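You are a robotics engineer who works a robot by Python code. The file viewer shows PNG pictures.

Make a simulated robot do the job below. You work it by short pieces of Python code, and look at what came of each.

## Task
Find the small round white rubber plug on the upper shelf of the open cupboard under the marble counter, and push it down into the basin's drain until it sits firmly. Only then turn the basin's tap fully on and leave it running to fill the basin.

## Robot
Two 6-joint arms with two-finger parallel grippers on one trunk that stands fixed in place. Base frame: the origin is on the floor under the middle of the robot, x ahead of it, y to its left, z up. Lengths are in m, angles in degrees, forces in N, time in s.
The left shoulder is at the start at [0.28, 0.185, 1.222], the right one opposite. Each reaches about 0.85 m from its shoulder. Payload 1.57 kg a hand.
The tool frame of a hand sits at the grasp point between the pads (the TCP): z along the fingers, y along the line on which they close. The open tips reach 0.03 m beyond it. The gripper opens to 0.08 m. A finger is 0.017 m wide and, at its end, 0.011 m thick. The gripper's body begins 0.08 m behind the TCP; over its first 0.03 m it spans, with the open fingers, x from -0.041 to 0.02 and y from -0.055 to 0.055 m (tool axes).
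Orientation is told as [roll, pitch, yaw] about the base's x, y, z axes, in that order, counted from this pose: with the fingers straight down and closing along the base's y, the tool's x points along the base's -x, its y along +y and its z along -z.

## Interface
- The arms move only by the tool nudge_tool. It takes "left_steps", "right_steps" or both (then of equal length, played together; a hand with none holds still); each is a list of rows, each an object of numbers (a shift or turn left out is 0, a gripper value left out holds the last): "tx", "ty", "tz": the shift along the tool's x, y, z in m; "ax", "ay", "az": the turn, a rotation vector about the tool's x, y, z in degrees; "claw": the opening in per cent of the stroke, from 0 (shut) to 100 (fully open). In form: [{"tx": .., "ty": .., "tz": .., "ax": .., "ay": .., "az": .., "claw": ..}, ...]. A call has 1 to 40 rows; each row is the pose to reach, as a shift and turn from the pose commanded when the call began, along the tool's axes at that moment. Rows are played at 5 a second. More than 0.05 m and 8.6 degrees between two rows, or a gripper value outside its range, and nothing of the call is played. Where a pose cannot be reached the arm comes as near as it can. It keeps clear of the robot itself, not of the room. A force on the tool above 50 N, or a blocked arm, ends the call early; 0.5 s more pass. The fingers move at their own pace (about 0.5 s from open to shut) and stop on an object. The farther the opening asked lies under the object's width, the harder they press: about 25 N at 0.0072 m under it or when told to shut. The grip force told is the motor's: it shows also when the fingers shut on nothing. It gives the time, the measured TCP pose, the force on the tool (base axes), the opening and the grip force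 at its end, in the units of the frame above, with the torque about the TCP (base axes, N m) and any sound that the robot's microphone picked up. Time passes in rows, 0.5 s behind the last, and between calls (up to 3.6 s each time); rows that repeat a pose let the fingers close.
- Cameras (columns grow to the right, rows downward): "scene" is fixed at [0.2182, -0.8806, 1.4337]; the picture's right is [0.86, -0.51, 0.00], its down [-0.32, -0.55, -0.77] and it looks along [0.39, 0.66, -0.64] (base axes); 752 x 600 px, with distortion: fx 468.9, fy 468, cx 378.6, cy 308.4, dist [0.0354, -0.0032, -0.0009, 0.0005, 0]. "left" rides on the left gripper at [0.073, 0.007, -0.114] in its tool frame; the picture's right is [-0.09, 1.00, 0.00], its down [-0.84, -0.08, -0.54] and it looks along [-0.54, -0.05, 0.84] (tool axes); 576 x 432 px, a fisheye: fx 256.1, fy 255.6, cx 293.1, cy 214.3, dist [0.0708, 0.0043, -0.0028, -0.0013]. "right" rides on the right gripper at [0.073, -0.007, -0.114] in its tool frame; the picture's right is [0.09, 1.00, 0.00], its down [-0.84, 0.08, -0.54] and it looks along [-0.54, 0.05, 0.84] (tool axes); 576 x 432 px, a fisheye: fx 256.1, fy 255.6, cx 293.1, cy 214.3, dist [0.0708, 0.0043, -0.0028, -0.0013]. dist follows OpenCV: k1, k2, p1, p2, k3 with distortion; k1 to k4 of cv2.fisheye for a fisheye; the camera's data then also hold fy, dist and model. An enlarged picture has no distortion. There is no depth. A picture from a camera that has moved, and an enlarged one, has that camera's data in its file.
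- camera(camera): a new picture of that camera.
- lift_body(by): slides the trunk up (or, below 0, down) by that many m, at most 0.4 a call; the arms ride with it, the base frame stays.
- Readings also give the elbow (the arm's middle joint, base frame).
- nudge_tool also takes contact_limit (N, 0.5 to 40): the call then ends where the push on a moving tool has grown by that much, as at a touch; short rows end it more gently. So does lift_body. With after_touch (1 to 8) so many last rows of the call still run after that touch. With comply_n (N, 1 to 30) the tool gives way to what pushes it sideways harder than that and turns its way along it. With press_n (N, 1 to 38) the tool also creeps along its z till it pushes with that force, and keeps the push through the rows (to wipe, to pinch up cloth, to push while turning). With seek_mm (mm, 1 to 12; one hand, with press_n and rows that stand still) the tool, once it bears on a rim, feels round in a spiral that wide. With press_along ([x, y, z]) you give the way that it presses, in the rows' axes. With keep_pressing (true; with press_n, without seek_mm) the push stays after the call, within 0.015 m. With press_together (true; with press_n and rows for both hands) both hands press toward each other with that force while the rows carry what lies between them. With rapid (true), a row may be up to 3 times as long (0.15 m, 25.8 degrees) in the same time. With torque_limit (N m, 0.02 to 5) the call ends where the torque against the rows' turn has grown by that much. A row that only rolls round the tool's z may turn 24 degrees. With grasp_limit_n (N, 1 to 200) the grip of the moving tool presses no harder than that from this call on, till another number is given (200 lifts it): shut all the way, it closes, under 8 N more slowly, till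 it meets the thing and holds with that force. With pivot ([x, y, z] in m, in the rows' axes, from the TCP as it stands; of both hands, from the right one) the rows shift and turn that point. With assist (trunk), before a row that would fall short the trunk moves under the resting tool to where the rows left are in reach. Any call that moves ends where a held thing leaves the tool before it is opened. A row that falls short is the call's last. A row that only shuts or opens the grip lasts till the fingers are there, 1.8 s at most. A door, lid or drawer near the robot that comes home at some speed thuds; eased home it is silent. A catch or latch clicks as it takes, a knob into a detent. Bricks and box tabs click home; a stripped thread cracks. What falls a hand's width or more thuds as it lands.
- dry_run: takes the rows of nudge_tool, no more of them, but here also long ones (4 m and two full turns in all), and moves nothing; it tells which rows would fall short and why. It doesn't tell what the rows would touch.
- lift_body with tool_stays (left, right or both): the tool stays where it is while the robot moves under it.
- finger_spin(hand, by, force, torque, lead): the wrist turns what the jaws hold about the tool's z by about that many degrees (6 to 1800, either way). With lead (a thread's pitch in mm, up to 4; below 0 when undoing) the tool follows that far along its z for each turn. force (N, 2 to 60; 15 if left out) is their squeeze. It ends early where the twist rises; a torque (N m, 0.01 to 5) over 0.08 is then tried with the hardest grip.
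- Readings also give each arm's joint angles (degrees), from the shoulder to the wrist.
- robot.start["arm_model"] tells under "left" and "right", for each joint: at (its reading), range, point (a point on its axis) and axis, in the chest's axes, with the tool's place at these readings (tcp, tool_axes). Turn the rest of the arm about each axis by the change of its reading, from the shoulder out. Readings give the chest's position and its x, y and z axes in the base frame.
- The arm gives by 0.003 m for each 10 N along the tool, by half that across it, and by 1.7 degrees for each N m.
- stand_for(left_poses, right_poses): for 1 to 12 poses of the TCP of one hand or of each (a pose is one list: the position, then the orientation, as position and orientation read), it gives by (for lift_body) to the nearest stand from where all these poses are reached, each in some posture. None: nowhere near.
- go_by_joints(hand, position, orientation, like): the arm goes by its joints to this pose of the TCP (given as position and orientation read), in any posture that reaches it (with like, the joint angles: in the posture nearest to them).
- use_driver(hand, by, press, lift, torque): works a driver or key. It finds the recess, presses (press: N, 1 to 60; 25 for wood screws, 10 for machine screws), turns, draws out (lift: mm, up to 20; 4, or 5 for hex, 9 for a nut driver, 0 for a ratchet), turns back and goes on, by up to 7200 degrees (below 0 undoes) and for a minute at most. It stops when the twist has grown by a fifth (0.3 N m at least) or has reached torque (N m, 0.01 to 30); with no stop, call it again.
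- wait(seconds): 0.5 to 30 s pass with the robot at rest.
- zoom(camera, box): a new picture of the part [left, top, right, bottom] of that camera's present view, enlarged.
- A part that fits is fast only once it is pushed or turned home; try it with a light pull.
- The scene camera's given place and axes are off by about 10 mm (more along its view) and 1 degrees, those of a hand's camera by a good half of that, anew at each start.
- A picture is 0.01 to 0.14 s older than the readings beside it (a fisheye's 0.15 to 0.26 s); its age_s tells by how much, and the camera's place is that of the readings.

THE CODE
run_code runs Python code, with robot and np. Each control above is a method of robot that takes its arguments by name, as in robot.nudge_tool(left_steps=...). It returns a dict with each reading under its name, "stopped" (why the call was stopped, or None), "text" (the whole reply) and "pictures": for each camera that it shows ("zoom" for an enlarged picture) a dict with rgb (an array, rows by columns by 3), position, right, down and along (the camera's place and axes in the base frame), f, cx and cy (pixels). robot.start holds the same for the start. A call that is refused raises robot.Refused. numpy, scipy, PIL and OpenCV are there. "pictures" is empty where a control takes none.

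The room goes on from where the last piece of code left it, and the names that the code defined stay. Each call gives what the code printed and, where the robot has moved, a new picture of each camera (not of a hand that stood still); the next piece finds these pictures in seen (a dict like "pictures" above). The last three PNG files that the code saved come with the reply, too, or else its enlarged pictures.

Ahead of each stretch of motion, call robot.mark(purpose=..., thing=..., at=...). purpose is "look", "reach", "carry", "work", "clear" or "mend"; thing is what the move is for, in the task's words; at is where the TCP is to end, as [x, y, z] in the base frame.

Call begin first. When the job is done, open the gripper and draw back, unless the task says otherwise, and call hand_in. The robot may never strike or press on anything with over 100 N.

Request:
begin()

```text
The code runs in /workdir/runs/start0.
t: 0.0
left_position: [0.5821, 0.1345, 1.0813]
left_orientation: [0.1, -0.1, 0.2]
left_ft_force: [-1.0, -0.6, -0.4]
left_moment: [-0.01, -0.02, 0.08]
left_gripper_width: 0.0801
left_grasp_force: 0.1
left_joint angles: [-9.5, 14.8, 0.0, 132.0, 0.0, 33.3, 9.6]
left_elbow: [0.3982, 0.1677, 1.5299]
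right_position: [0.4992, -0.3477, 1.157]
right_orientation: [-0.1, 0.0, 0.0]
right_ft_force: [0.4, 0.5, -0.1]
right_moment: [0.05, 0.03, -0.02]
right_gripper_width: 0.0801
right_grasp_force: 0.0
right_joint angles: [36.5, -0.3, 0.0, 132.5, 0.0, 47.8, -36.5]
right_elbow: [0.3062, -0.2059, 1.5509]
trunk travel left (down, up): [-0.817, 0.173]
chest position: [0.2802, -0.0002, 1.2222]
chest axes: [[1.0, -0.0002, -0.0001], [0.0002, 1.0, 0.0], [0.0001, 0.0, 1.0]]
at 0 s; pictures: scene, right, left
```

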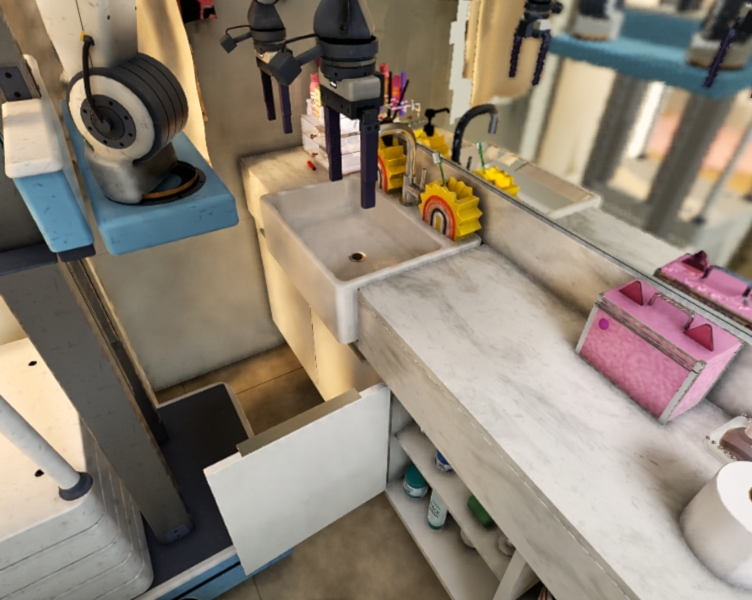

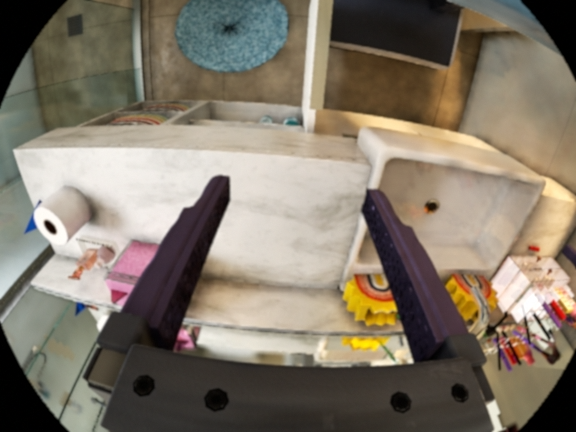

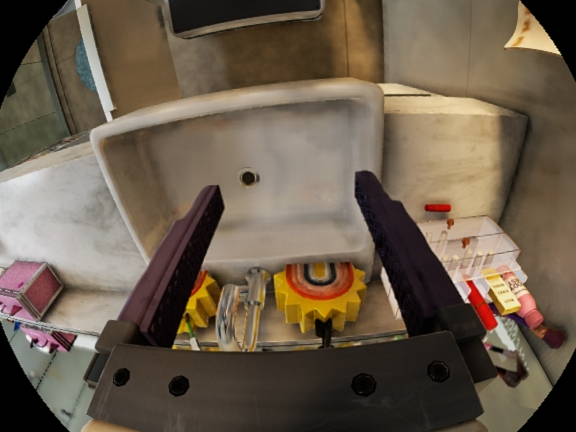

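```python
import json
for k,v in robot.start.items():
    if k not in('pictures',): print(k, v)
for c,p in robot.start['pictures'].items():
    print(c,{k:(v if k!='rgb' else v.shape) for k,v in p.items()})
z1=robot.zoom(camera='scene',box=[370,400,570,600])
z2=robot.zoom(camera='scene',box=[330,100,510,280])
z3=robot.zoom(camera='right',box=[170,70,330,150])
print(z1['text'])
```

```text
stopped None
text t: 0.0
left_position: [0.5821, 0.1345, 1.0813]
left_orientation: [0.1, -0.1, 0.2]
left_ft_force: [-1.0, -0.6, -0.4]
left_moment: [-0.01, -0.02, 0.08]
left_gripper_width: 0.0801
left_grasp_force: 0.1
left_joint angles: [-9.5, 14.8, 0.0, 132.0, 0.0, 33.3, 9.6]
left_elbow: [0.3982, 0.1677, 1.5299]
right_position: [0.4992, -0.3477, 1.157]
right_orientation: [-0.1, 0.0, 0.0]
right_ft_force: [0.4, 0.5, -0.1]
right_moment: [0.05, 0.03, -0.02]
right_gripper_width: 0.0801
right_grasp_force: 0.0
right_joint angles: [36.5, -0.3, 0.0, 132.5, 0.0, 47.8, -36.5]
right_elbow: [0.3062, -0.2059, 1.5509]
trunk travel left (down, up): [-0.817, 0.173]
chest position: [0.2802, -0.0002, 1.2222]
chest axes: [[1.0, -0.0002, -0.0001], [0.0002, 1.0, 0.0], [0.0001, 0.0, 1.0]]
t 0.0
left_position [0.5821, 0.1345, 1.0813]
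left_orientation [0.1, -0.1, 0.2]
left_ft_force [-1.0, -0.6, -0.4]
left_moment [-0.01, -0.02, 0.08]
left_gripper_width 0.0801
left_grasp_force 0.1
left_joint angles [-9.5, 14.8, 0.0, 132.0, 0.0, 33.3, 9.6]
left_elbow [0.3982, 0.1677, 1.5299]
right_position [0.4992, -0.3477, 1.157]
right_orientation [-0.1, 0.0, 0.0]
right_ft_force [0.4, 0.5, -0.1]
right_moment [0.05, 0.03, -0.02]
right_gripper_width 0.0801
right_grasp_force 0.0
right_joint angles [36.5, -0.3, 0.0, 132.5, 0.0, 47.8, -36.5]
right_elbow [0.3062, -0.2059, 1.5509]
trunk travel left (down, up) [-0.817, 0.173]
chest position [0.2802, -0.0002, 1.2222]
chest axes [[1.0, -0.0002, -0.0001], [0.0002, 1.0, 0.0], [0.0001, 0.0, 1.0]]
arm_model {'left': {'at': [-9.47, 14.77, 0.0, 131.96, -0.04, 33.3, 9.56], 'range': [[-112.0, 112.0], [-18.0, 155.0], [0.0, 0.0], [2.0, 147.0], [-164.0, 164.0], [-115.0, 115.0], [-172.0, 172.0]], 'point': [[-0.0001, 0.185, -0.0999], [-0.0001, 0.185, 0.0001], [0.0247, 0.1809, 0.0954], [0.1164, 0.1656, 0.3088], [0.1961, 0.1523, 0.2503], [0.3033, 0.1344, 0.0847], [0.3033, 0.1345, 0.0147]], 'axis': [[-0.0001, 0.0, 1.0], [0.1645, 0.9864, 0.0], [0.0, 0.0, 0.0], [0.1645, 0.9864, 0.0], [-0.5411, 0.0902, 0.8361], [0.165, 0.9863, 0.0003], [0.0005, -0.0004, 1.0]], 'slides': [False, False, False, False, False, False, False], 'tcp': [0.3032, 0.1345, -0.1403], 'tool_axes': [[-1.0, -0.0011, 0.0005], [-0.0011, 1.0, 0.0004], [-0.0005, 0.0004, -1.0]]}, 'right': {'at': [36.55, -0.3, 0.0, 132.49, 0.0, 47.82, -36.55], 'range': [[-112.0, 112.0], [-18.0, 155.0], [0.0, 0.0], [2.0, 147.0], [-164.0, 164.0], [-115.0, 115.0], [-172.0, 172.0]], 'point': [[-0.0001, -0.185, -0.0999], [-0.0001, -0.185, 0.0001], [-0.0005, -0.1847, 0.0987], [0.027, -0.2051, 0.3289], [0.1017, -0.2604, 0.2926], [0.2196, -0.3478, 0.1595], [0.2196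, -0.3478, 0.0895]], 'axis': [[0.0001, 0.0, -1.0], [0.5955, 0.8034, 0.0], [0.0, 0.0, 0.0], [0.5955, 0.8034, 0.0], [0.5953, -0.4413, -0.6715], [0.5954, 0.8034, 0.0], [0.0, 0.0, -1.0]], 'slides': [False, False, False, False, False, False, False], 'tcp': [0.2196, -0.3478, -0.0655], 'tool_axes': [[-1.0, -0.0001, 0.0], [-0.0001, 1.0, 0.0], [0.0, 0.0, -1.0]]}}
scene {'position': array([ 0.2182, -0.8806,  1.4337]), 'right': array([ 0.8628, -0.5055,  0.    ]), 'down': array([-0.3247, -0.5543, -0.7663]), 'along': array([ 0.3874,  0.6612, -0.6425]), 'f': 468.9, 'cx': 378.6, 'cy': 308.4, 'fy': 468.0, 'dist': array([ 0.0354, -0.0032, -0.0009,  0.0005,  0.    ]), 'model': 'radial', 'age_s': 0.091, 'rgb': (600, 752, 3)}
right {'position': array([ 0.4264, -0.3554,  1.2701]), 'right': array([-9.240e-02,  9.958e-01, -5.000e-04]), 'down': array([0.8369, 0.078 , 0.5416]), 'along': array([ 0.5394,  0.0496, -0.8406]), 'f': 256.1, 'cx': 293.1, 'cy': 214.3, 'fy': 255.6, 'dist': array([ 0.0708,  0.0043, -0.0028, -0.0013]), 'model': 'fisheye', 'age_s': 0.19, 'rgb': (432, 576, 3)}
left {'position': array([0.5105, 0.1412, 1.1965]), 'right': array([ 9.030e-02,  9.959e-01, -2.000e-04]), 'down': array([ 0.8374, -0.0758,  0.5413]), 'along': array([ 0.539 , -0.049 , -0.8408]), 'f': 256.1, 'cx': 293.1, 'cy': 214.3, 'fy': 255.6, 'dist': array([ 0.0708,  0.0043, -0.0028, -0.0013]), 'model': 'fisheye', 'age_s': 0.213, 'rgb': (432, 576, 3)}
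3.03 times; it has an f, cx and cy of its own
at 0 s; pictures: 002_zoom.png, 003_zoom.png, 004_zoom.png
```

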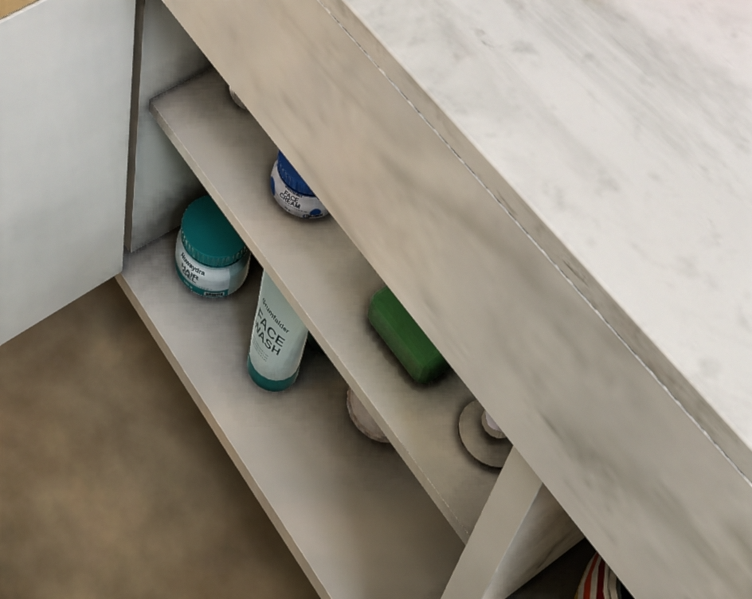

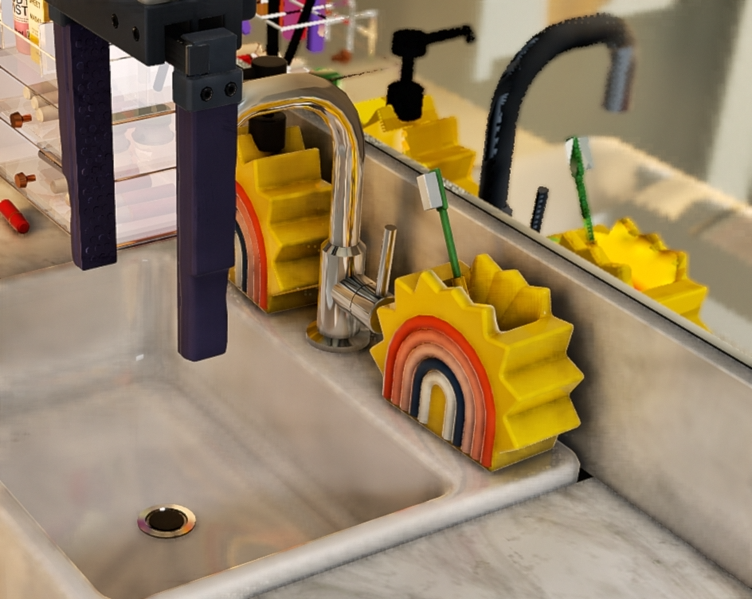

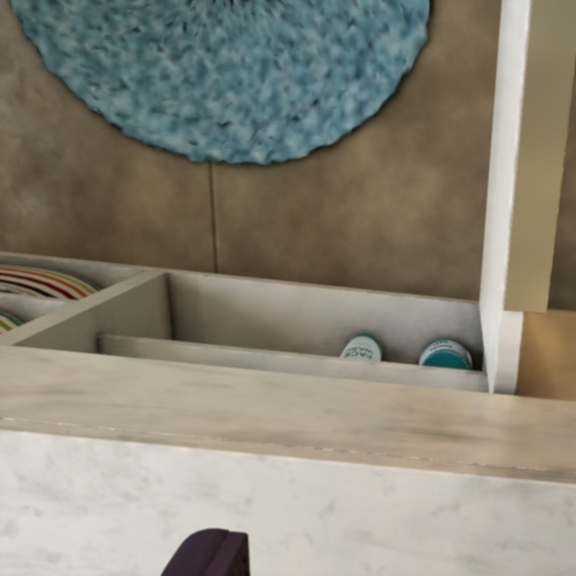

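```python
import cv2
from PIL import Image
from scipy.spatial.transform import Rotation as Rot
S0=robot.start['pictures']
def ray(p,u,v):
    model=p.get('model',None); f=p['f']; fy=p.get('fy',f)
    K=np.array([[f,0,p['cx']],[0,fy,p['cy']],[0,0,1.]])
    pt=np.array([[[u,v]]],float)
    if model=='fisheye':
        xd=(u-p['cx'])/f; yd=(v-p['cy'])/fy; thd=np.hypot(xd,yd); k=p['dist']; th=thd
        for _ in range(20):
            g=th*(1+k[0]*th**2+k[1]*th**4+k[2]*th**6+k[3]*th**8)-thd
            th-=g/(1+3*k[0]*th**2+5*k[1]*th**4+7*k[2]*th**6+9*k[3]*th**8)
        s=np.sin(th)/max(thd,1e-9); d=np.array([xd*s,yd*s,np.cos(th)])
    elif model=='radial':
        x,y=cv2.undistortPoints(pt,K,np.array(p['dist']))[0,0]; d=np.array([x,y,1])
    else:
        d=np.array([(u-p['cx'])/f,(v-p['cy'])/fy,1])
    w=d[0]*np.array(p['right'])+d[1]*np.array(p['down'])+d[2]*np.array(p['along'])
    return np.array(p['position']),w/np.linalg.norm(w)
def proj(p,X):
    d=np.array(X)-p['position']; c=np.array([d@p['right'],d@p['down'],d@p['along']])
    model=p.get('model',None); f=p['f']; fy=p.get('fy',f)
    if model=='fisheye':
        r=np.hypot(c[0],c[1]); th=np.arctan2(r,c[2]); k=p['dist']
        thd=th*(1+k[0]*th**2+k[1]*th**4+k[2]*th**6+k[3]*th**8)
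        return np.array([p['cx']+f*thd*c[0]/r,p['cy']+fy*thd*c[1]/r])
    x,y=c[0]/c[2],c[1]/c[2]
    if model=='radial':
        k=p['dist']; r2=x*x+y*y; s=1+k[0]*r2+k[1]*r2**2+k[4]*r2**3
        x,y=x*s+2*k[2]*x*y+k[3]*(r2+2*x*x), y*s+k[2]*(r2+2*y*y)+2*k[3]*x*y
    return np.array([p['cx']+f*x,p['cy']+fy*y])
def tri(*rays):
    A=np.zeros((3,3));b=np.zeros(3)
    for o,d in rays:
        M=np.eye(3)-np.outer(d,d);A+=M;b+=M@o
    X=np.linalg.solve(A,b)
    return X,[round(float(np.linalg.norm(np.cross(X-o,d))),4) for o,d in rays]
def onplane(r,ax,val):
    o,d=r; return o+d*(val-o[ax])/d[ax]
Z={}
def zoom(name,cam,box):
    Z[name]=robot.zoom(camera=cam,box=box)['pictures']['zoom']; return Z[name]
Z['cup']=z1['pictures']['zoom'];Z['tap']=z2['pictures']['zoom'];Z['rcup']=z3['pictures']['zoom']
print({k:(v if k!='rgb' else v.shape) for k,v in Z['cup'].items()})
zoom('a','scene',[385,390,485,490]);zoom('b','scene',[450,490,550,590]);zoom('ltap','left',[185,240,315,370]);
```

```text
{'position': array([ 0.2182, -0.8806,  1.4337]), 'right': array([ 0.8628, -0.5055,  0.    ]), 'down': array([-0.3247, -0.5543, -0.7663]), 'along': array([ 0.3874,  0.6612, -0.6425]), 'f': 1421.3, 'cx': 101.1, 'cy': -276.7, 'age_s': 0.091, 'rgb': (599, 752, 3)}
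at 0 s; pictures: 005_zoom.png, 006_zoom.png, 007_zoom.png
```

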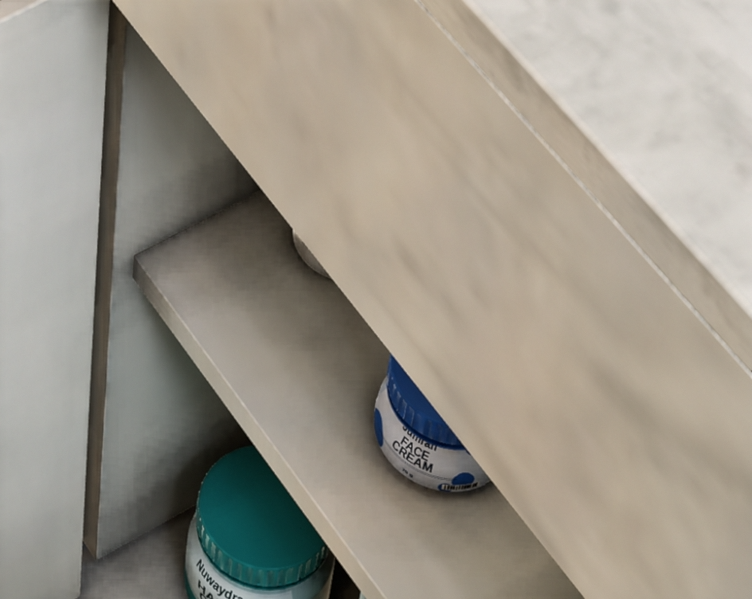

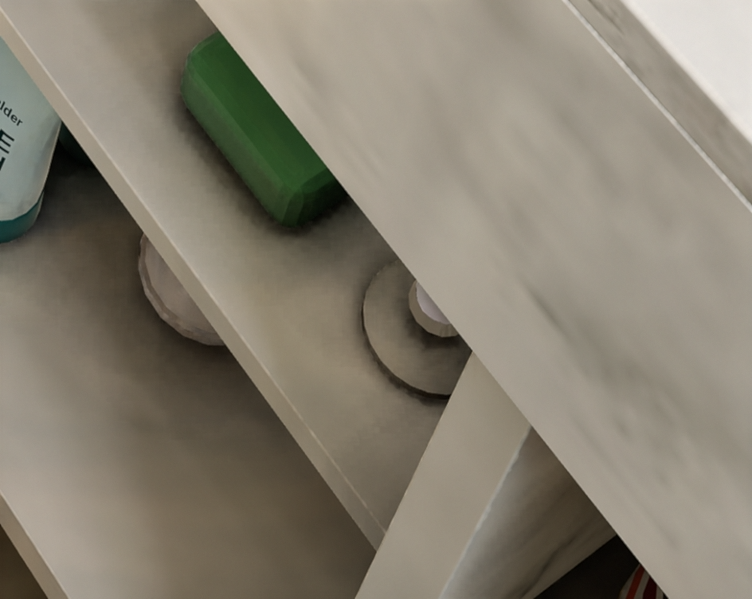

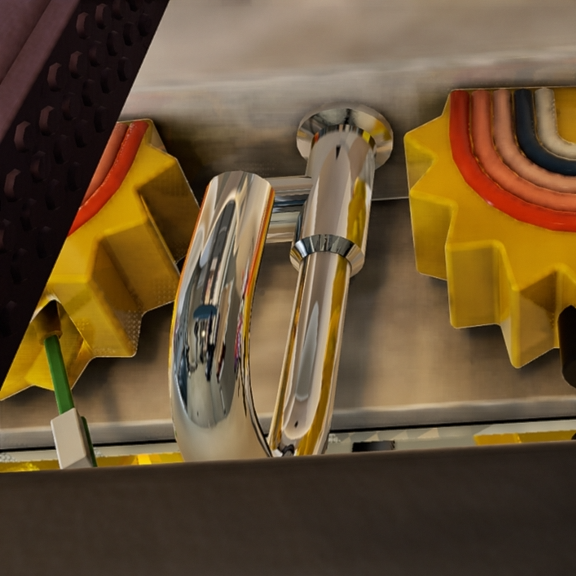

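```python
zoom('ld','left',[218,147,278,207]);zoom('rd','right',[402,176,462,236]);zoom('sd','scene',[327,232,387,282]);
sc,L,R=S0['scene'],S0['left'],S0['right']
print('drain',tri(ray(sc,357,257),ray(L,248,177),ray(R,432,206)))
print('counter front/basin corner',tri(ray(sc,358,290),ray(R,371,166)))
print('shelf left front',tri(ray(Z['cup'],150,103),ray(Z['rcup'],487,377)))
print('bottom left front',tri(ray(Z['cup'],120,275),ray(Z['rcup'],481,303)))
print('tap base',tri(ray(Z['tap'],337,337),ray(Z['ltap'],345,136)))
print('tap collar',tri(ray(Z['tap'],343,246),ray(Z['ltap'],327,263)))
```

```text
drain (array([0.70043356, 0.03556279, 0.74541716]), [0.0099, 0.0051, 0.0062])
counter front/basin corner (array([ 0.57725198, -0.1958389 ,  0.83913379]), [0.0068, 0.0068])
shelf left front (array([ 0.61673643, -0.29657539,  0.43333711]), [0.0083, 0.0083])
bottom left front (array([ 0.58804429, -0.29797301,  0.18342132]), [0.0071, 0.0071])
tap base (array([0.85213519, 0.04461342, 0.86199954]), [0.0032, 0.0032])
tap collar (array([0.8534288 , 0.0451746 , 0.93566145]), [0.0023, 0.0023])
at 0 s; pictures: 008_zoom.png, 009_zoom.png, 010_zoom.png
```

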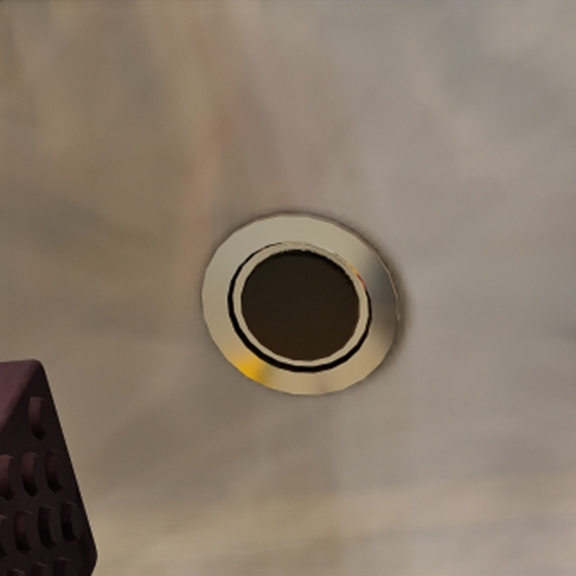

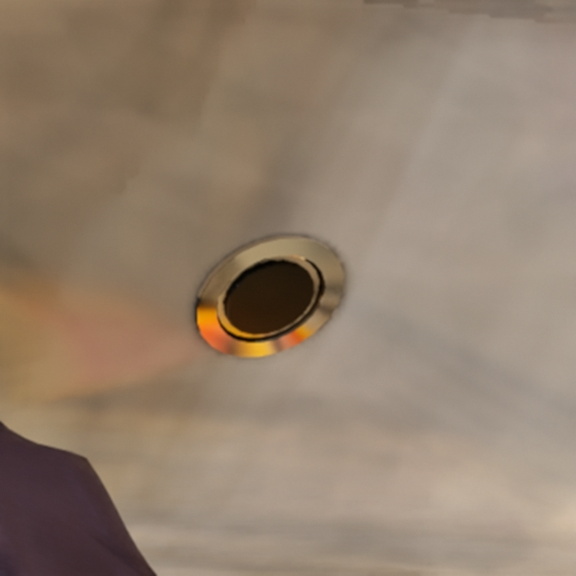

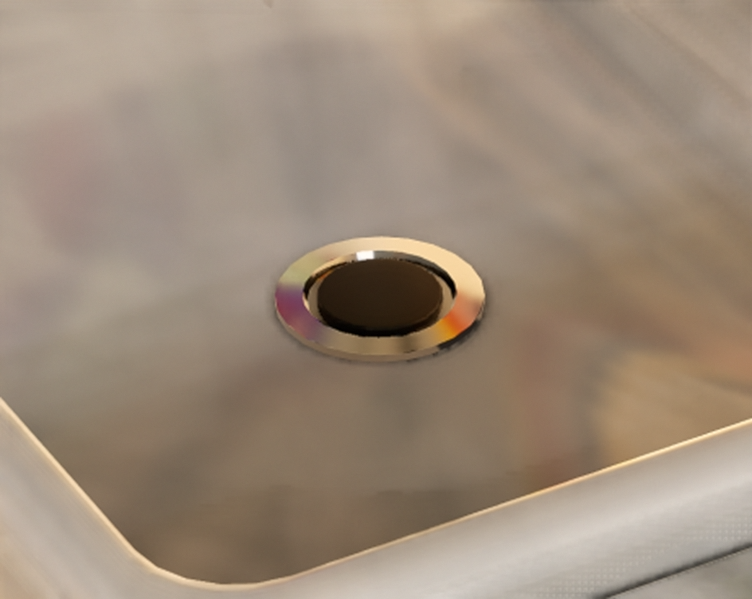

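```python
np.set_printoptions(precision=4,suppress=True)
D,e=tri(ray(Z['ld'],300,303),ray(Z['rd'],270,296));print(D,e)
D3,e=tri(ray(Z['ld'],300,303),ray(Z['rd'],270,296),ray(Z['sd'],380,296));print(D3,e)
for u in (202,228,241,360,371,399): print(u,onplane(ray(Z['ld'],u,305),2,D[2]))
zs=0.433
print('shelf front',[onplane(ray(Z['cup'],*q),2,zs) for q in [(150,101),(466,537)]])
print('disc',[onplane(ray(Z['b'],*q),2,zs) for q in [(362,315),(440,395),(392,262),(445,325)]])
print('small',[onplane(ray(Z['a'],*q),2,zs) for q in [(293,235),(303,262),(330,279)]])
print('cream',[onplane(ray(Z['a'],*q),2,zs) for q in [(376,440),(440,492),(490,485)]])
print('soap',[onplane(ray(Z['b'],*q),2,zs) for q in [(185,105),(290,228),(345,200)]])
print('left wall at shelf',[onplane(ray(Z['a'],*q),2,zs) for q in [(135,257),(257,190)]])
print('counter edge',[onplane(ray(sc,*q),2,0.84) for q in [(358,290),(500,452),(630,598)]])
print('apron bottom',[onplane(ray(sc,*q),0,0.58) for q in [(357,343),(392,390),(516,547)]])
print('door top hinge',tri(ray(sc,388,384),ray(Z['rcup'],495,392)))
print('door top free',[onplane(ray(sc,204,470),1,y) for y in (-0.28,-0.3,-0.32)])
print('door top hinge',[onplane(ray(sc,389,388),1,y) for y in (-0.28,-0.3,-0.32)])
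print('door bot free',[onplane(ray(sc,246,575),1,y) for y in (-0.28,-0.3,-0.32)])
print('door R',[onplane(ray(R,*q),2,0.62) for q in [(310,108),(319,0),(333,0),(323,108)]])
print('divider',[onplane(ray(Z['cup'],*q),0,0.595) for q in [(513,447),(543,484),(441,597),(486,597)]])
print('divider R',[onplane(ray(Z['rcup'],*q),0,0.595) for q in [(166,272),(150,269),(10,345),(481,303),(495,392)]])
```

```text
[0.709  0.0353 0.7409] [0.0007, 0.0007]
[0.7019 0.0364 0.7456] [0.0054, 0.0059, 0.01]
202 [0.7082 0.0126 0.7409]
228 [0.7088 0.0185 0.7409]
241 [0.709  0.0215 0.7409]
360 [0.7115 0.0489 0.7409]
371 [0.7117 0.0514 0.7409]
399 [0.7123 0.0578 0.7409]
shelf front [array([ 0.6094, -0.2934,  0.433 ]), array([ 0.6097, -0.6825,  0.433 ])]
disc [array([ 0.6524, -0.6264,  0.433 ]), array([ 0.6574, -0.6598,  0.433 ]), array([ 0.6736, -0.6179,  0.433 ]), array([ 0.6747, -0.6434,  0.433 ])]
small [array([ 0.6733, -0.3171,  0.433 ]), array([ 0.6693, -0.3304,  0.433 ]), array([ 0.6743, -0.343 ,  0.433 ])]
cream [array([ 0.647 , -0.4138,  0.433 ]), array([ 0.6553, -0.445 ,  0.433 ]), array([ 0.674 , -0.4524,  0.433 ])]
soap [array([ 0.6471, -0.5367,  0.433 ]), array([ 0.6507, -0.5907,  0.433 ]), array([ 0.674 , -0.5928,  0.433 ])]
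left wall at shelf [array([ 0.6099, -0.2927,  0.433 ]), array([ 0.673 , -0.2903,  0.433 ])]
counter edge [array([ 0.5694, -0.1969,  0.84  ]), array([ 0.5639, -0.6355,  0.84  ]), array([ 0.5631, -0.8487,  0.84  ])]
apron bottom [array([ 0.58  , -0.1612,  0.6521]), array([ 0.58  , -0.3206,  0.6438]), array([ 0.58  , -0.701 ,  0.6473])]
door top hinge (array([ 0.582 , -0.3052,  0.6481]), [0.0026, 0.0026])
door top free [array([ 0.1791, -0.28  ,  0.6074]), array([ 0.1804, -0.3   ,  0.6349]), array([ 0.1817, -0.32  ,  0.6625])]
door top hinge [array([ 0.5978, -0.28  ,  0.5986]), array([ 0.5852, -0.3   ,  0.6264]), array([ 0.5726, -0.32  ,  0.6542])]
door bot free [array([ 0.1733, -0.28  ,  0.1182]), array([ 0.1748, -0.3   ,  0.1621]), array([ 0.1763, -0.32  ,  0.2059])]
door R [array([ 0.5278, -0.3044,  0.62  ]), array([ 0.2691, -0.3122,  0.62  ]), array([ 0.2646, -0.2809,  0.62  ]), array([ 0.5241, -0.2723,  0.62  ])]
divider [array([ 0.595 , -0.6951,  0.6095]), array([ 0.595 , -0.7185,  0.6106]), array([ 0.595 , -0.6898,  0.3691]), array([ 0.595 , -0.7165,  0.4381])]
divider R [array([ 0.595 , -0.6911,  0.1871]), array([ 0.595 , -0.7138,  0.1769]), array([ 0.595 , -0.6906,  0.6039]), array([ 0.595 , -0.3   ,  0.1825]), array([ 0.595 , -0.3026,  0.6068])]
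at 0 s; pictures: none, as the robot has not moved
```

```python
zoom('hand','scene',[200,0,460,220]);zoom('plat','scene',[0,0,330,290]);zoom('door','scene',[130,350,430,600]);
```

```text
at 0 s; pictures: 011_zoom.png, 012_zoom.png, 013_zoom.png
```

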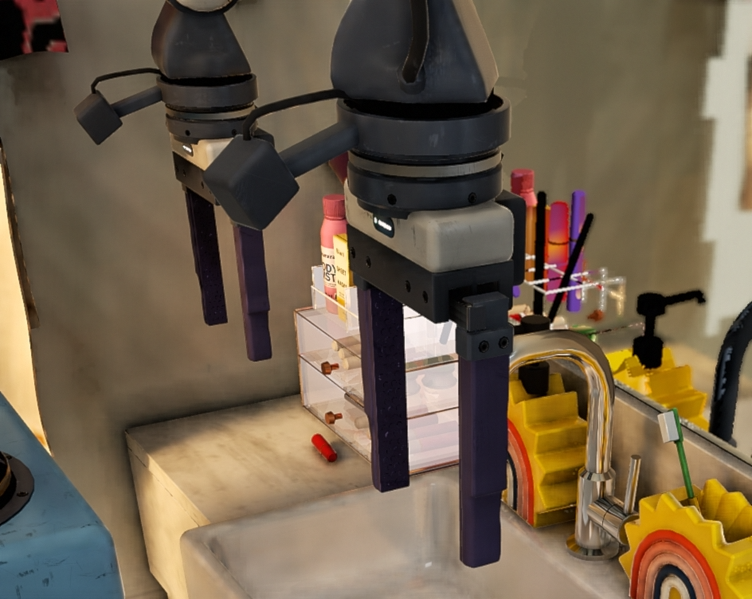

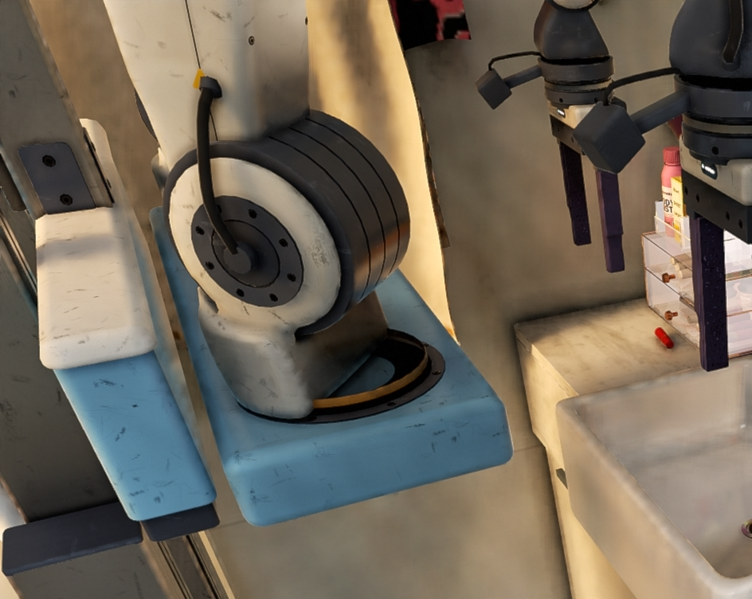

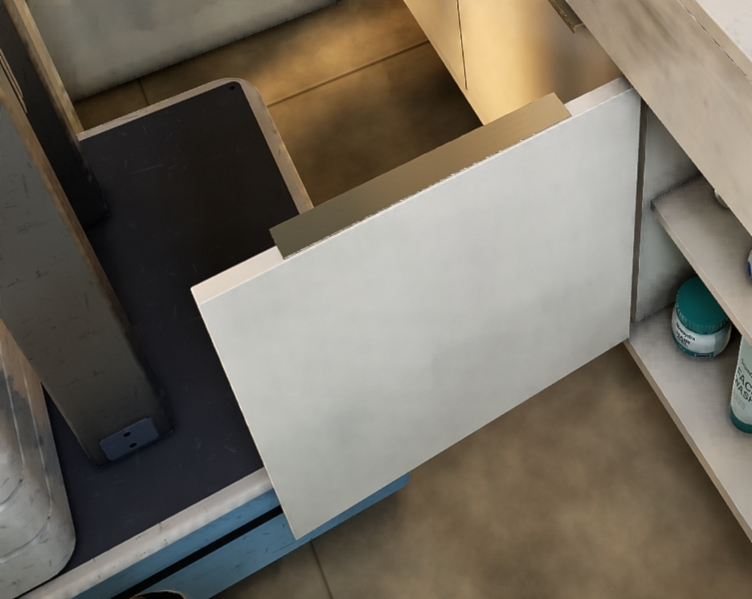

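```python
P=Z['plat']
print('arm base centre',onplane(ray(P,335,378),1,-0.185))
for zt in (1.09,1.10,1.12):
    print(zt,[onplane(ray(P,*q),2,zt) for q in [(230,462),(502,403),(400,272),(152,212)]])
print('plat bottom',[onplane(ray(P,*q),1,-0.275) for q in [(250,526),(512,460),(502,403),(230,462)]])
print('carriage',[onplane(ray(P,*q),1,-0.275) for q in [(130,520),(215,500),(150,540),(5,572),(45,365),(152,350)]])
H=Z['hand']
for n,q in dict(camL=(203,172),camB=(258,232),camT=(243,135),camR=(298,188),cable=(255,110),ringL=(338,110),ringR=(510,110),ring2L=(350,185),ring2R=(502,180),wristL=(330,60),wristR=(498,70)).items():
    print(n,onplane(ray(H,*q),1,-0.352)-np.array(robot.start['right_position']))
print('tips',onplane(ray(H,480,565),1,-0.3987)-np.array(robot.start['right_position']))
print('basin rim L',[onplane(ray(L,*q),2,0.862) for q in [(90,132),(104,142),(240,88),(240,108),(382,85),(372,100),(370,250),(240,262),(145,255),(135,260)]])
print('basin rim R',[onplane(ray(R,*q),2,0.862) for q in [(368,148),(387,160),(547,181),(537,187),(490,272),(358,262),(342,285)]])
print('basin rim S',[onplane(ray(sc,*q),2,0.862) for q in [(260,197),(270,201),(337,287),(342,278),(440,246),(481,240)]])
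AM=robot.start['arm_model']
IDX=[0,1,3,4,5,6]
def fk(hand,q6,zc,full=False):
    m=AM[hand]; Rm=np.eye(3); t=np.zeros(3); pts=[];axs=[]
    for k,i in enumerate(IDX):
        a=np.array(m['axis'][i]);a=a/np.linalg.norm(a);p=np.array(m['point'][i])
        pts.append(Rm@p+t);axs.append(Rm@a)
        r=Rot.from_rotvec(a*np.radians(q6[k]-m['at'][i])).as_matrix()
        t=Rm@(p-r@p)+t; Rm=Rm@r
    c=np.array([0.2802,-0.0002,zc])
    pos=Rm@np.array(m['tcp'])+t+c; Rt=Rm@np.array(m['tool_axes']).T
    if full: return pos,Rt,np.array(pts)+c,np.array(axs)
    return pos,Rt
R0=np.diag([-1.,1,-1])
def rpy2R(o): return Rot.from_euler('xyz',o,degrees=True).as_matrix()@R0
def R2rpy(Rm): return Rot.from_matrix(Rm@R0.T).as_euler('xyz',degrees=True)
def ik(hand,pos,Rt,zc,q0):
    q=np.array(q0,float); lim=np.array(AM[hand]['range'])[IDX]
    for it in range(80):
        p,Rm,pts,axs=fk(hand,q,zc,True)
        e=np.r_[pos-p,0.3*Rot.from_matrix(Rt@Rm.T).as_rotvec()]
        if np.linalg.norm(e)<1e-5:break
        J=np.vstack([np.cross(axs,p-pts).T,0.3*axs.T])
        dq=np.degrees(np.linalg.solve(J.T@J+1e-5*np.eye(6),J.T@e)); dq*=min(1,20/np.abs(dq).max())
        q=np.clip(q+dq,lim[:,0],lim[:,1])
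    return q,np.linalg.norm(e)
def toolR(az,dip,roll=0):
    # fingers point to azimuth az, dip below level; roll 0: camera under/behind, 180: camera on top
    return Rot.from_euler('z',az,degrees=True).as_matrix()@Rot.from_euler('y',-(90-dip),degrees=True).as_matrix()@R0@Rot.from_euler('z',roll,degrees=True).as_matrix()
def ikall(hand,pos,Rt,zc):
    out=[]
    for j4 in (-140,-60,0,60,140):
        for j5 in (-50,50):
            for j6 in (-120,0,120):
                q,e=ik(hand,pos,Rt,zc,[20,70,90,j4,j5,j6])
                if e<1e-3 and not any(np.abs(q-o).max()<3 for o in out): out.append(q)
    return out
for zc in (1.05,0.95,0.85):
  for roll in (0,180):
    for q in ikall('right',np.array([0.688,-0.33,0.455]),toolR(25,33,roll),zc):
        p,Rm,pts,_=fk('right',q,zc,True);print(zc,roll,q.round(0),'elbow',pts[2].round(3),'wrist',pts[4].round(3))
```

```text
arm base centre [ 0.2583 -0.185   1.1412]
1.09 [array([ 0.1777, -0.1645,  1.09  ]), array([ 0.3667, -0.1726,  1.09  ]), array([0.3647, 0.151 , 1.09  ]), array([0.168 , 0.4847, 1.09  ])]
1.1 [array([ 0.1789, -0.1854,  1.1   ]), array([ 0.3624, -0.1932,  1.1   ]), array([0.3604, 0.121 , 1.1   ]), array([0.1694, 0.445 , 1.1   ])]
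1.12 [array([ 0.1813, -0.227 ,  1.12  ]), array([ 0.3538, -0.2344,  1.12  ]), array([0.3519, 0.061 , 1.12  ]), array([0.1723, 0.3655, 1.12  ])]
plat bottom [array([ 0.1802, -0.275 ,  1.0997]), array([ 0.3438, -0.275 ,  1.0981]), array([ 0.3452, -0.275 ,  1.1397]), array([ 0.184, -0.275,  1.143])]
carriage [array([ 0.1242, -0.275 ,  1.1226]), array([ 0.1685, -0.275 ,  1.1219]), array([ 0.1286, -0.275 ,  1.1072]), array([ 0.0578, -0.275 ,  1.1102]), array([ 0.1226, -0.275 ,  1.2173]), array([ 0.1706, -0.275 ,  1.2147])]
camL [-0.1067 -0.0043  0.1543]
camB [-0.0875 -0.0043  0.1303]
camT [-0.089  -0.0043  0.1651]
camR [-0.0688 -0.0043  0.1441]
cable [-0.0831 -0.0043  0.173 ]
ringL [-0.049  -0.0043  0.1698]
ringR [ 0.0289 -0.0043  0.1624]
ring2L [-0.0462 -0.0043  0.1426]
ring2R [ 0.025  -0.0043  0.1361]
wristL [-0.0507 -0.0043  0.1868]
wristR [ 0.0232 -0.0043  0.1774]
tips [-0.0147 -0.051  -0.0148]
basin rim L [array([ 0.5467, -0.1755,  0.862 ]), array([ 0.5676, -0.1546,  0.862 ]), array([0.5315, 0.0726, 0.862 ]), array([0.5569, 0.0685, 0.862 ]), array([0.5407, 0.2515, 0.862 ]), array([0.5599, 0.2384, 0.862 ]), array([0.8118, 0.2499, 0.862 ]), array([0.8186, 0.0168, 0.862 ]), array([ 0.7926, -0.1724,  0.862 ]), array([ 0.805 , -0.2036,  0.862 ])]
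basin rim R [array([ 0.5443, -0.2182,  0.862 ]), array([ 0.561 , -0.1791,  0.862 ]), array([0.5414, 0.2488, 0.862 ]), array([0.5614, 0.2219, 0.862 ]), array([0.8275, 0.2299, 0.862 ]), array([ 0.8006, -0.1762,  0.862 ]), array([ 0.8782, -0.1962,  0.862 ])]
basin rim S [array([0.5245, 0.2602, 0.862 ]), array([0.5393, 0.2258, 0.862 ]), array([ 0.5247, -0.1923,  0.862 ]), array([ 0.5472, -0.1701,  0.862 ]), array([ 0.793 , -0.1731,  0.862 ]), array([ 0.8886, -0.2001,  0.862 ])]
1.05 0 [ 43. 118.  59. -70. -56.   4.] elbow [ 0.48  -0.374  0.867] wrist [ 0.517 -0.41   0.578]
1.05 180 [ 43. 118.  59. 110.  56.   4.] elbow [ 0.48  -0.374  0.867] wrist [ 0.517 -0.41   0.578]
0.95 0 [ 43.  98.  88. -65. -59.  -6.] elbow [ 0.513 -0.406  0.871] wrist [ 0.517 -0.41   0.578]
0.95 180 [ 43.  98.  88. 115.  59.  -6.] elbow [ 0.513 -0.406  0.871] wrist [ 0.517 -0.41   0.578]
0.85 0 [ 43.  80. 107. -64. -60.  -8.] elbow [ 0.52  -0.412  0.871] wrist [ 0.517 -0.41   0.578]
0.85 0 [ 43.  80. 107. 116.  60. 172.] elbow [ 0.519 -0.412  0.871] wrist [ 0.517 -0.41   0.578]
0.85 180 [ 43.  80. 107. -64. -60. 172.] elbow [ 0.52  -0.412  0.871] wrist [ 0.517 -0.41   0.578]
0.85 180 [ 43.  80. 107. 116.  60.  -8.] elbow [ 0.519 -0.412  0.871] wrist [ 0.517 -0.41   0.578]
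at 0 s; pictures: none, as the robot has not moved
```

```python
BOX=dict(counter=([0.56,-1.5,0.645],[0.95,-0.19,0.845]),door=([0.17,-0.32,0.15],[0.59,-0.27,0.655]),
 basinF=([0.525,-0.205,0.70],[0.562,0.265,0.865]),basinR=([0.525,-0.205,0.70],[0.9,-0.168,0.865]),basinL=([0.525,0.228,0.70],[0.9,0.265,0.865]),basinB=([0.80,-0.205,0.70],[0.9,0.265,0.865]),
 basinFloor=([0.525,-0.205,0.1],[0.9,0.265,0.742]),shelf=([0.61,-0.69,0.415],[0.9,-0.29,0.433]),wallL=([0.59,-0.297,0.15],[0.9,-0.275,0.65]),wallR=([0.59,-0.715,0.15],[0.9,-0.69,0.65]),back=([0.9,-1.5,0],[1.0,1,2]))
def boxd(P,b):
    lo,hi=np.array(b[0]),np.array(b[1]); d=np.maximum(lo-P,P-hi)
    return np.linalg.norm(np.maximum(d,0),axis=-1)+np.minimum(d.max(-1),0)
def spheres(hand,q,zc,w=0.08):
    p,Rm,pts,axs=fk(hand,q,zc,True); S=[]
    T=lambda v:p+Rm@np.array(v)
    for s in (-1,1):
        for z in np.linspace(-0.08,0.03,8):
            for x in (-0.0085,0.0085):
                for y in (0,0.011): S.append(('finger',T([x,s*(w/2+y),z]),0.0))
    for x in (-0.041,-0.01,0.02):
        for y in np.linspace(-0.055,0.055,5):
            for z in (-0.08,-0.10,-0.125): S.append(('body',T([x,y,z]),0.0))
    for z in (-0.15,-0.175,-0.2): S.append(('ring',T([0,0,z]),0.037))
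    for s in (-0.015,0.015): S.append(('wrist',pts[4]+s*axs[4],0.038))
    cy=-0.007 if hand=='right' else 0.007
    S.append(('cam',T([0.081,cy,-0.126]),0.022));S.append(('cable',T([0.076,cy,-0.152]),0.006))
    for t in np.linspace(0,0.9,10): S.append(('fore',pts[2]+(pts[4]-pts[2])*t,0.05-0.012*t))
    for t in np.linspace(0.2,1,8): S.append(('upper',pts[1]+(pts[2]-pts[1])*t,0.06))
    return S
def clear(hand,q,zc,w=0.08,n=3,skip=()):
    S=spheres(hand,q,zc,w); Pn=np.array([s[1] for s in S]); r=np.array([s[2] for s in S]); out={}
    for k,b in BOX.items():
        d=boxd(Pn,b)-r
        for s,x in zip(S,d):
            key=s[0]+'-'+k
            if key in skip: continue
            out[key]=min(out.get(key,9),x)
    return [(k,round(float(v),3)) for k,v in sorted(out.items(),key=lambda kv:kv[1])[:n]]
last=robot.start
CMD={h:(np.array(last[h+'_position']),rpy2R(last[h+'_orientation'])) for h in('left','right')}
def Q(h,r=None): return np.array((r or last)[h+'_joint angles'])[IDX]
def rows(hand,poses,claws=None,base=None):
    p0,Rb=base or CMD[hand]; out=[]
    for i,(p,Rm) in enumerate(poses):
        t=Rb.T@(p-p0); a=Rot.from_matrix(Rb.T@Rm).as_rotvec(degrees=True)
        d=dict(tx=t[0],ty=t[1],tz=t[2],ax=a[0],ay=a[1],az=a[2])
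        if claws is not None and claws[i] is not None: d['claw']=claws[i]
        out.append({k:float(v) for k,v in d.items()})
    return out
def steps(poses,base):
    a=[base]+list(poses)
    return max(np.linalg.norm(a[i+1][0]-a[i][0]) for i in range(len(poses))),max(np.degrees(Rot.from_matrix(a[i][1].T@a[i+1][1]).magnitude()) for i in range(len(poses)))
def ease(n,r=0.25):
    t=np.linspace(0,1,2001); v=np.minimum(1,np.minimum(t,1-t)/r); s=np.cumsum(v); s/=s[-1]
    return np.interp(np.arange(1,n+1)/n,t,s)
zc=1.2222
pl=np.array([0.49,-0.44,0.715]);Rl=toolR(20,18,180)
ql=ikall('right',pl,Rl,zc);print(ql)
q0=Q('right');q1=[q for q in ql if q[4]>0][0]
for s in np.linspace(0,1,11):
    q=q0+(q1-q0)*s;p,Rm=fk('right',q,zc);print(q.round(0),p.round(3),Rm[:,2].round(2),clear('right',q,zc,n=2))
for dz in (0.05,0.1,0.16): print(clear('right',q1,zc-dz),clear('left',Q('left'),zc-dz,n=1))
print(robot.stand_for(right_poses=[[0.675,-0.335,0.462]+list(R2rpy(toolR(25,35,180))),[0.49,-0.44,0.555]+list(R2rpy(Rl))])['text'])
```

```text
[array([ 88.4856, 110.0391,  70.7403,  71.7598,  71.7575,  -0.7708])]
[ 36.  -0. 132.   0.  48. -36.] [ 0.5   -0.348  1.157] [ 0. -0. -1.] [('finger-basinF', 0.278), ('finger-basinR', 0.278)]
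[ 42.  11. 126.   7.  50. -33.] [ 0.513 -0.364  1.127] [-0.03  0.15 -0.99] [('finger-counter', 0.25), ('finger-basinF', 0.262)]
[ 47.  22. 120.  14.  53. -29.] [ 0.525 -0.382  1.092] [-0.01  0.3  -0.95] [('finger-counter', 0.211), ('finger-basinF', 0.245)]
[ 52.  33. 114.  22.  55. -26.] [ 0.533 -0.4    1.053] [ 0.04  0.44 -0.9 ] [('finger-counter', 0.17), ('finger-basinF', 0.231)]
[ 57.  44. 108.  29.  57. -22.] [ 0.537 -0.417  1.01 ] [ 0.13  0.55 -0.83] [('finger-counter', 0.128), ('body-counter', 0.2)]
[ 62.  55. 102.  36.  60. -19.] [ 0.538 -0.433  0.963] [ 0.25  0.63 -0.74] [('finger-counter', 0.088), ('body-counter', 0.152)]
[ 68.  66.  95.  43.  62. -15.] [ 0.534 -0.445  0.913] [ 0.38  0.66 -0.65] [('finger-counter', 0.056), ('body-counter', 0.106)]
[ 73.  77.  89.  50.  65. -11.] [ 0.526 -0.454  0.863] [ 0.53  0.64 -0.55] [('finger-counter', 0.008), ('body-counter', 0.058)]
[78. 88. 83. 57. 67. -8.] [ 0.516 -0.456  0.812] [ 0.67  0.58 -0.46] [('finger-counter', -0.014), ('body-counter', 0.06)]
[83. 99. 77. 65. 69. -4.] [ 0.503 -0.452  0.762] [ 0.8   0.47 -0.38] [('finger-counter', 0.003), ('body-counter', 0.085)]
[ 88. 110.  71.  72.  72.  -1.] [ 0.49  -0.44   0.715] [ 0.89  0.33 -0.31] [('finger-counter', 0.023), ('finger-door', 0.076)]
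[('finger-counter', 0.023), ('finger-door', 0.062), ('body-door', 0.099)] [('finger-basinF', 0.137)]
[('finger-counter', 0.039), ('finger-door', 0.061), ('body-door', 0.092)] [('finger-basinF', 0.088)]
[('finger-door', 0.061), ('body-door', 0.092), ('finger-counter', 0.094)] [('finger-basinF', 0.029)]
by: -0.3
at 0 s; pictures: scene
```

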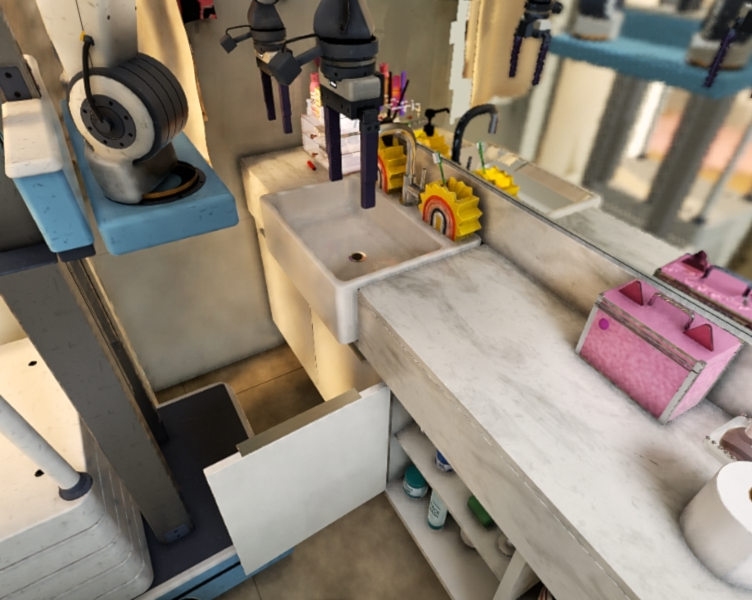

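```python
def jpath(hand,qa,qb,zc,n): return [fk(hand,qa+(qb-qa)*s,zc) for s in np.arange(1,n+1)/n]
for dz in (0.16,0.2,0.24,0.28,0.32):
    for nm,(p,Rm) in dict(look=(np.array([0.47,-0.46,0.555+dz]),toolR(20,18,180)),grasp=(np.array([0.675,-0.335,0.462+dz]),toolR(25,35,180))).items():
        q,e=ik('right',p,Rm,zc,q1)
        r=robot.dry_run(right_steps=rows('right',jpath('right',q0,q,zc,20)))
        print(dz,nm,q.round(0),r['text'][:300].replace('\n',' | '),clear('right',q,zc-dz,w=0.04))
```

```text
0.16 look [ 92. 111.  66.  67.  73.   3.] every row is in reach [('finger-door', 0.1), ('finger-counter', 0.104), ('body-door', 0.112)]
0.16 grasp [ 45. 117.  61. 109.  54.   2.] right hand would fall short: row 20 (row 20: the arm would meet the robot's body; short by 0.024 m and 5.0 degrees; the last pose is in reach with the trunk moved by -0.05 m; with assist the robot looks for a place from which the rows are in reach) [('body-door', -0.003), ('finger-wallL', -0.003), ('finger-shelf', 0.005)]
0.2 look [ 92. 103.  77.  68.  72.  -0.] every row is in reach [('finger-door', 0.1), ('finger-counter', 0.104), ('body-door', 0.112)]
0.2 grasp [ 45. 109.  74. 112.  56.  -3.] every row is in reach [('body-door', -0.003), ('finger-wallL', -0.003), ('finger-shelf', 0.005)]
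0.24 look [92. 95. 87. 69. 71. -2.] every row is in reach [('finger-door', 0.1), ('finger-counter', 0.104), ('body-door', 0.112)]
0.24 grasp [ 45. 101.  85. 114.  57.  -6.] every row is in reach [('body-door', -0.003), ('finger-wallL', -0.003), ('finger-shelf', 0.005)]
0.28 look [92. 88. 95. 69. 71. -3.] every row is in reach [('finger-door', 0.1), ('finger-counter', 0.104), ('body-door', 0.112)]
0.28 grasp [ 45.  94.  94. 115.  58.  -8.] every row is in reach [('body-door', -0.003), ('finger-wallL', -0.003), ('fore-counter', 0.002)]
0.32 look [ 92.  81. 102.  69.  71.  -3.] every row is in reach [('finger-door', 0.1), ('finger-counter', 0.104), ('body-door', 0.112)]
0.32 grasp [ 45.  87. 102. 115.  58.  -9.] every row is in reach [('body-door', -0.003), ('finger-wallL', -0.003), ('fore-counter', -0.001)]
at 0 s; pictures: scene
```

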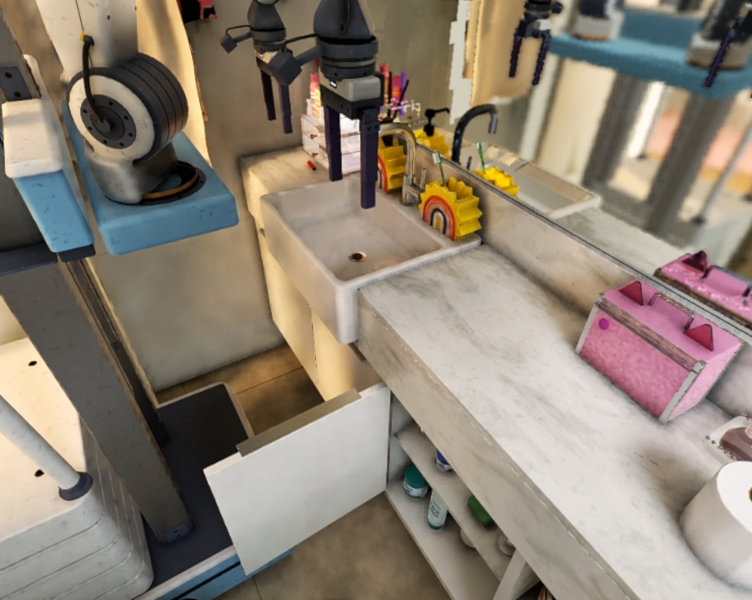

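```python
def ZC(): return last['chest position'][2]
def check(hand,poses,w=0.08,zc_=None,skip=(),verbose=True):
    q=Q(hand);z=zc_ or ZC();worst={};mx=0
    for i,(p,Rm) in enumerate(poses):
        qn,e=ik(hand,p,Rm,z,q);mx=max(mx,np.abs(qn-q).max());q=qn
        if e>2e-3: print('IK err',i,e)
        for k,v in clear(hand,q,z,w[i] if hasattr(w,'__len__') else w,n=6,skip=skip):
            if v<worst.get(k,(9,))[0]: worst[k]=(v,i)
    ws=sorted(worst.items(),key=lambda kv:kv[1])[:5]
    if verbose: print('end q',q.round(0),'max dq',round(mx,1),'steps',np.round(steps(poses,CMD[hand]),3),ws)
    return ws[0][1][0]
def show(r,hand):
    print('stopped',r['stopped'],{k:r[k] for k in r if k.startswith(hand) or k in('t','chest position') or 'sound' in k})
def go(hand,poses,claws=None,**kw):
    global last
    r=robot.nudge_tool(**{hand+'_steps':rows(hand,poses,claws)},**kw); last=r
    if r['stopped'] or any(k in kw for k in('press_n','comply_n')): CMD[hand]=(np.array(r[hand+'_position']),rpy2R(r[hand+'_orientation']))
    else: CMD[hand]=poses[-1]
    show(r,hand); print('cmd',CMD[hand][0],R2rpy(CMD[hand][1])); return r
pl=np.array([0.465,-0.455,0.775]);Rl=toolR(22,18,180)
q1,e=ik('right',pl,Rl,zc,q1)
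p0=CMD['right'][0]
poses=[]
for s in ease(26):
    q=q0+(q1-q0)*s; poses.append((p0+(pl-p0)*s,fk('right',q,zc)[1]))
m=check('right',poses); d=robot.dry_run(right_steps=rows('right',poses))['text'];print(d)
if m>0.03 and 'every row' in d and steps(poses,CMD['right'])[1]<8.5:
    robot.mark(purpose='reach',thing='small round white rubber plug',at=pl.tolist())
    r=go('right',poses)
```

```text
end q [92. 99. 82. 66. 72. -1.] max dq 5.2 steps [0.02  8.399] [('finger-counter', (0.031, 18)), ('body-counter', (0.104, 17)), ('finger-door', (0.129, 25)), ('body-door', (0.158, 25)), ('ring-counter', (0.164, 17))]
every row is in reach
stopped None {'t': 5.5, 'right_position': [0.4656, -0.4549, 0.7761], 'right_orientation': [-0.4, 72.1, -158.4], 'right_ft_force': [-0.6, 0.3, -0.1], 'right_moment': [0.03, 0.04, 0.02], 'right_gripper_width': 0.0801, 'right_grasp_force': 0.0, 'right_joint angles': [92.2, 99.0, 0.0, 81.8, 65.9, 71.7, -0.5], 'right_elbow': [0.27, -0.5061, 1.1372], "right joints allow a turn about the tool's z of": [170.0, -170.0], 'chest position': [0.2802, -0.0002, 1.2222]}
cmd [ 0.465 -0.455  0.775] [   0.   72. -158.]
at 6 s; pictures: scene, right
```

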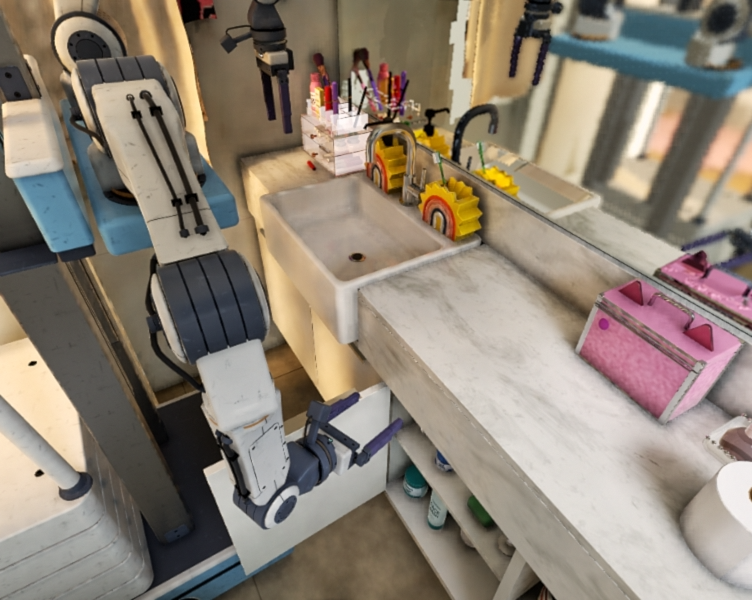

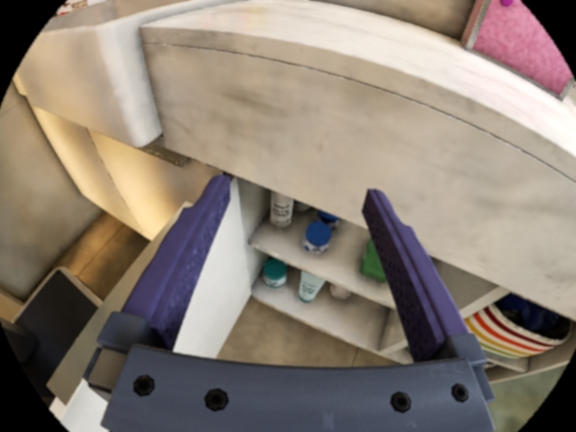

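```python
V1=dict(seen)
zoom('r1','right',[235,160,395,320]);zoom('tap2','scene',[355,112,465,222]);zoom('hand2','scene',[220,370,420,540]);
```

```text
at 6 s; pictures: 030_zoom.png, 031_zoom.png, 032_zoom.png
```

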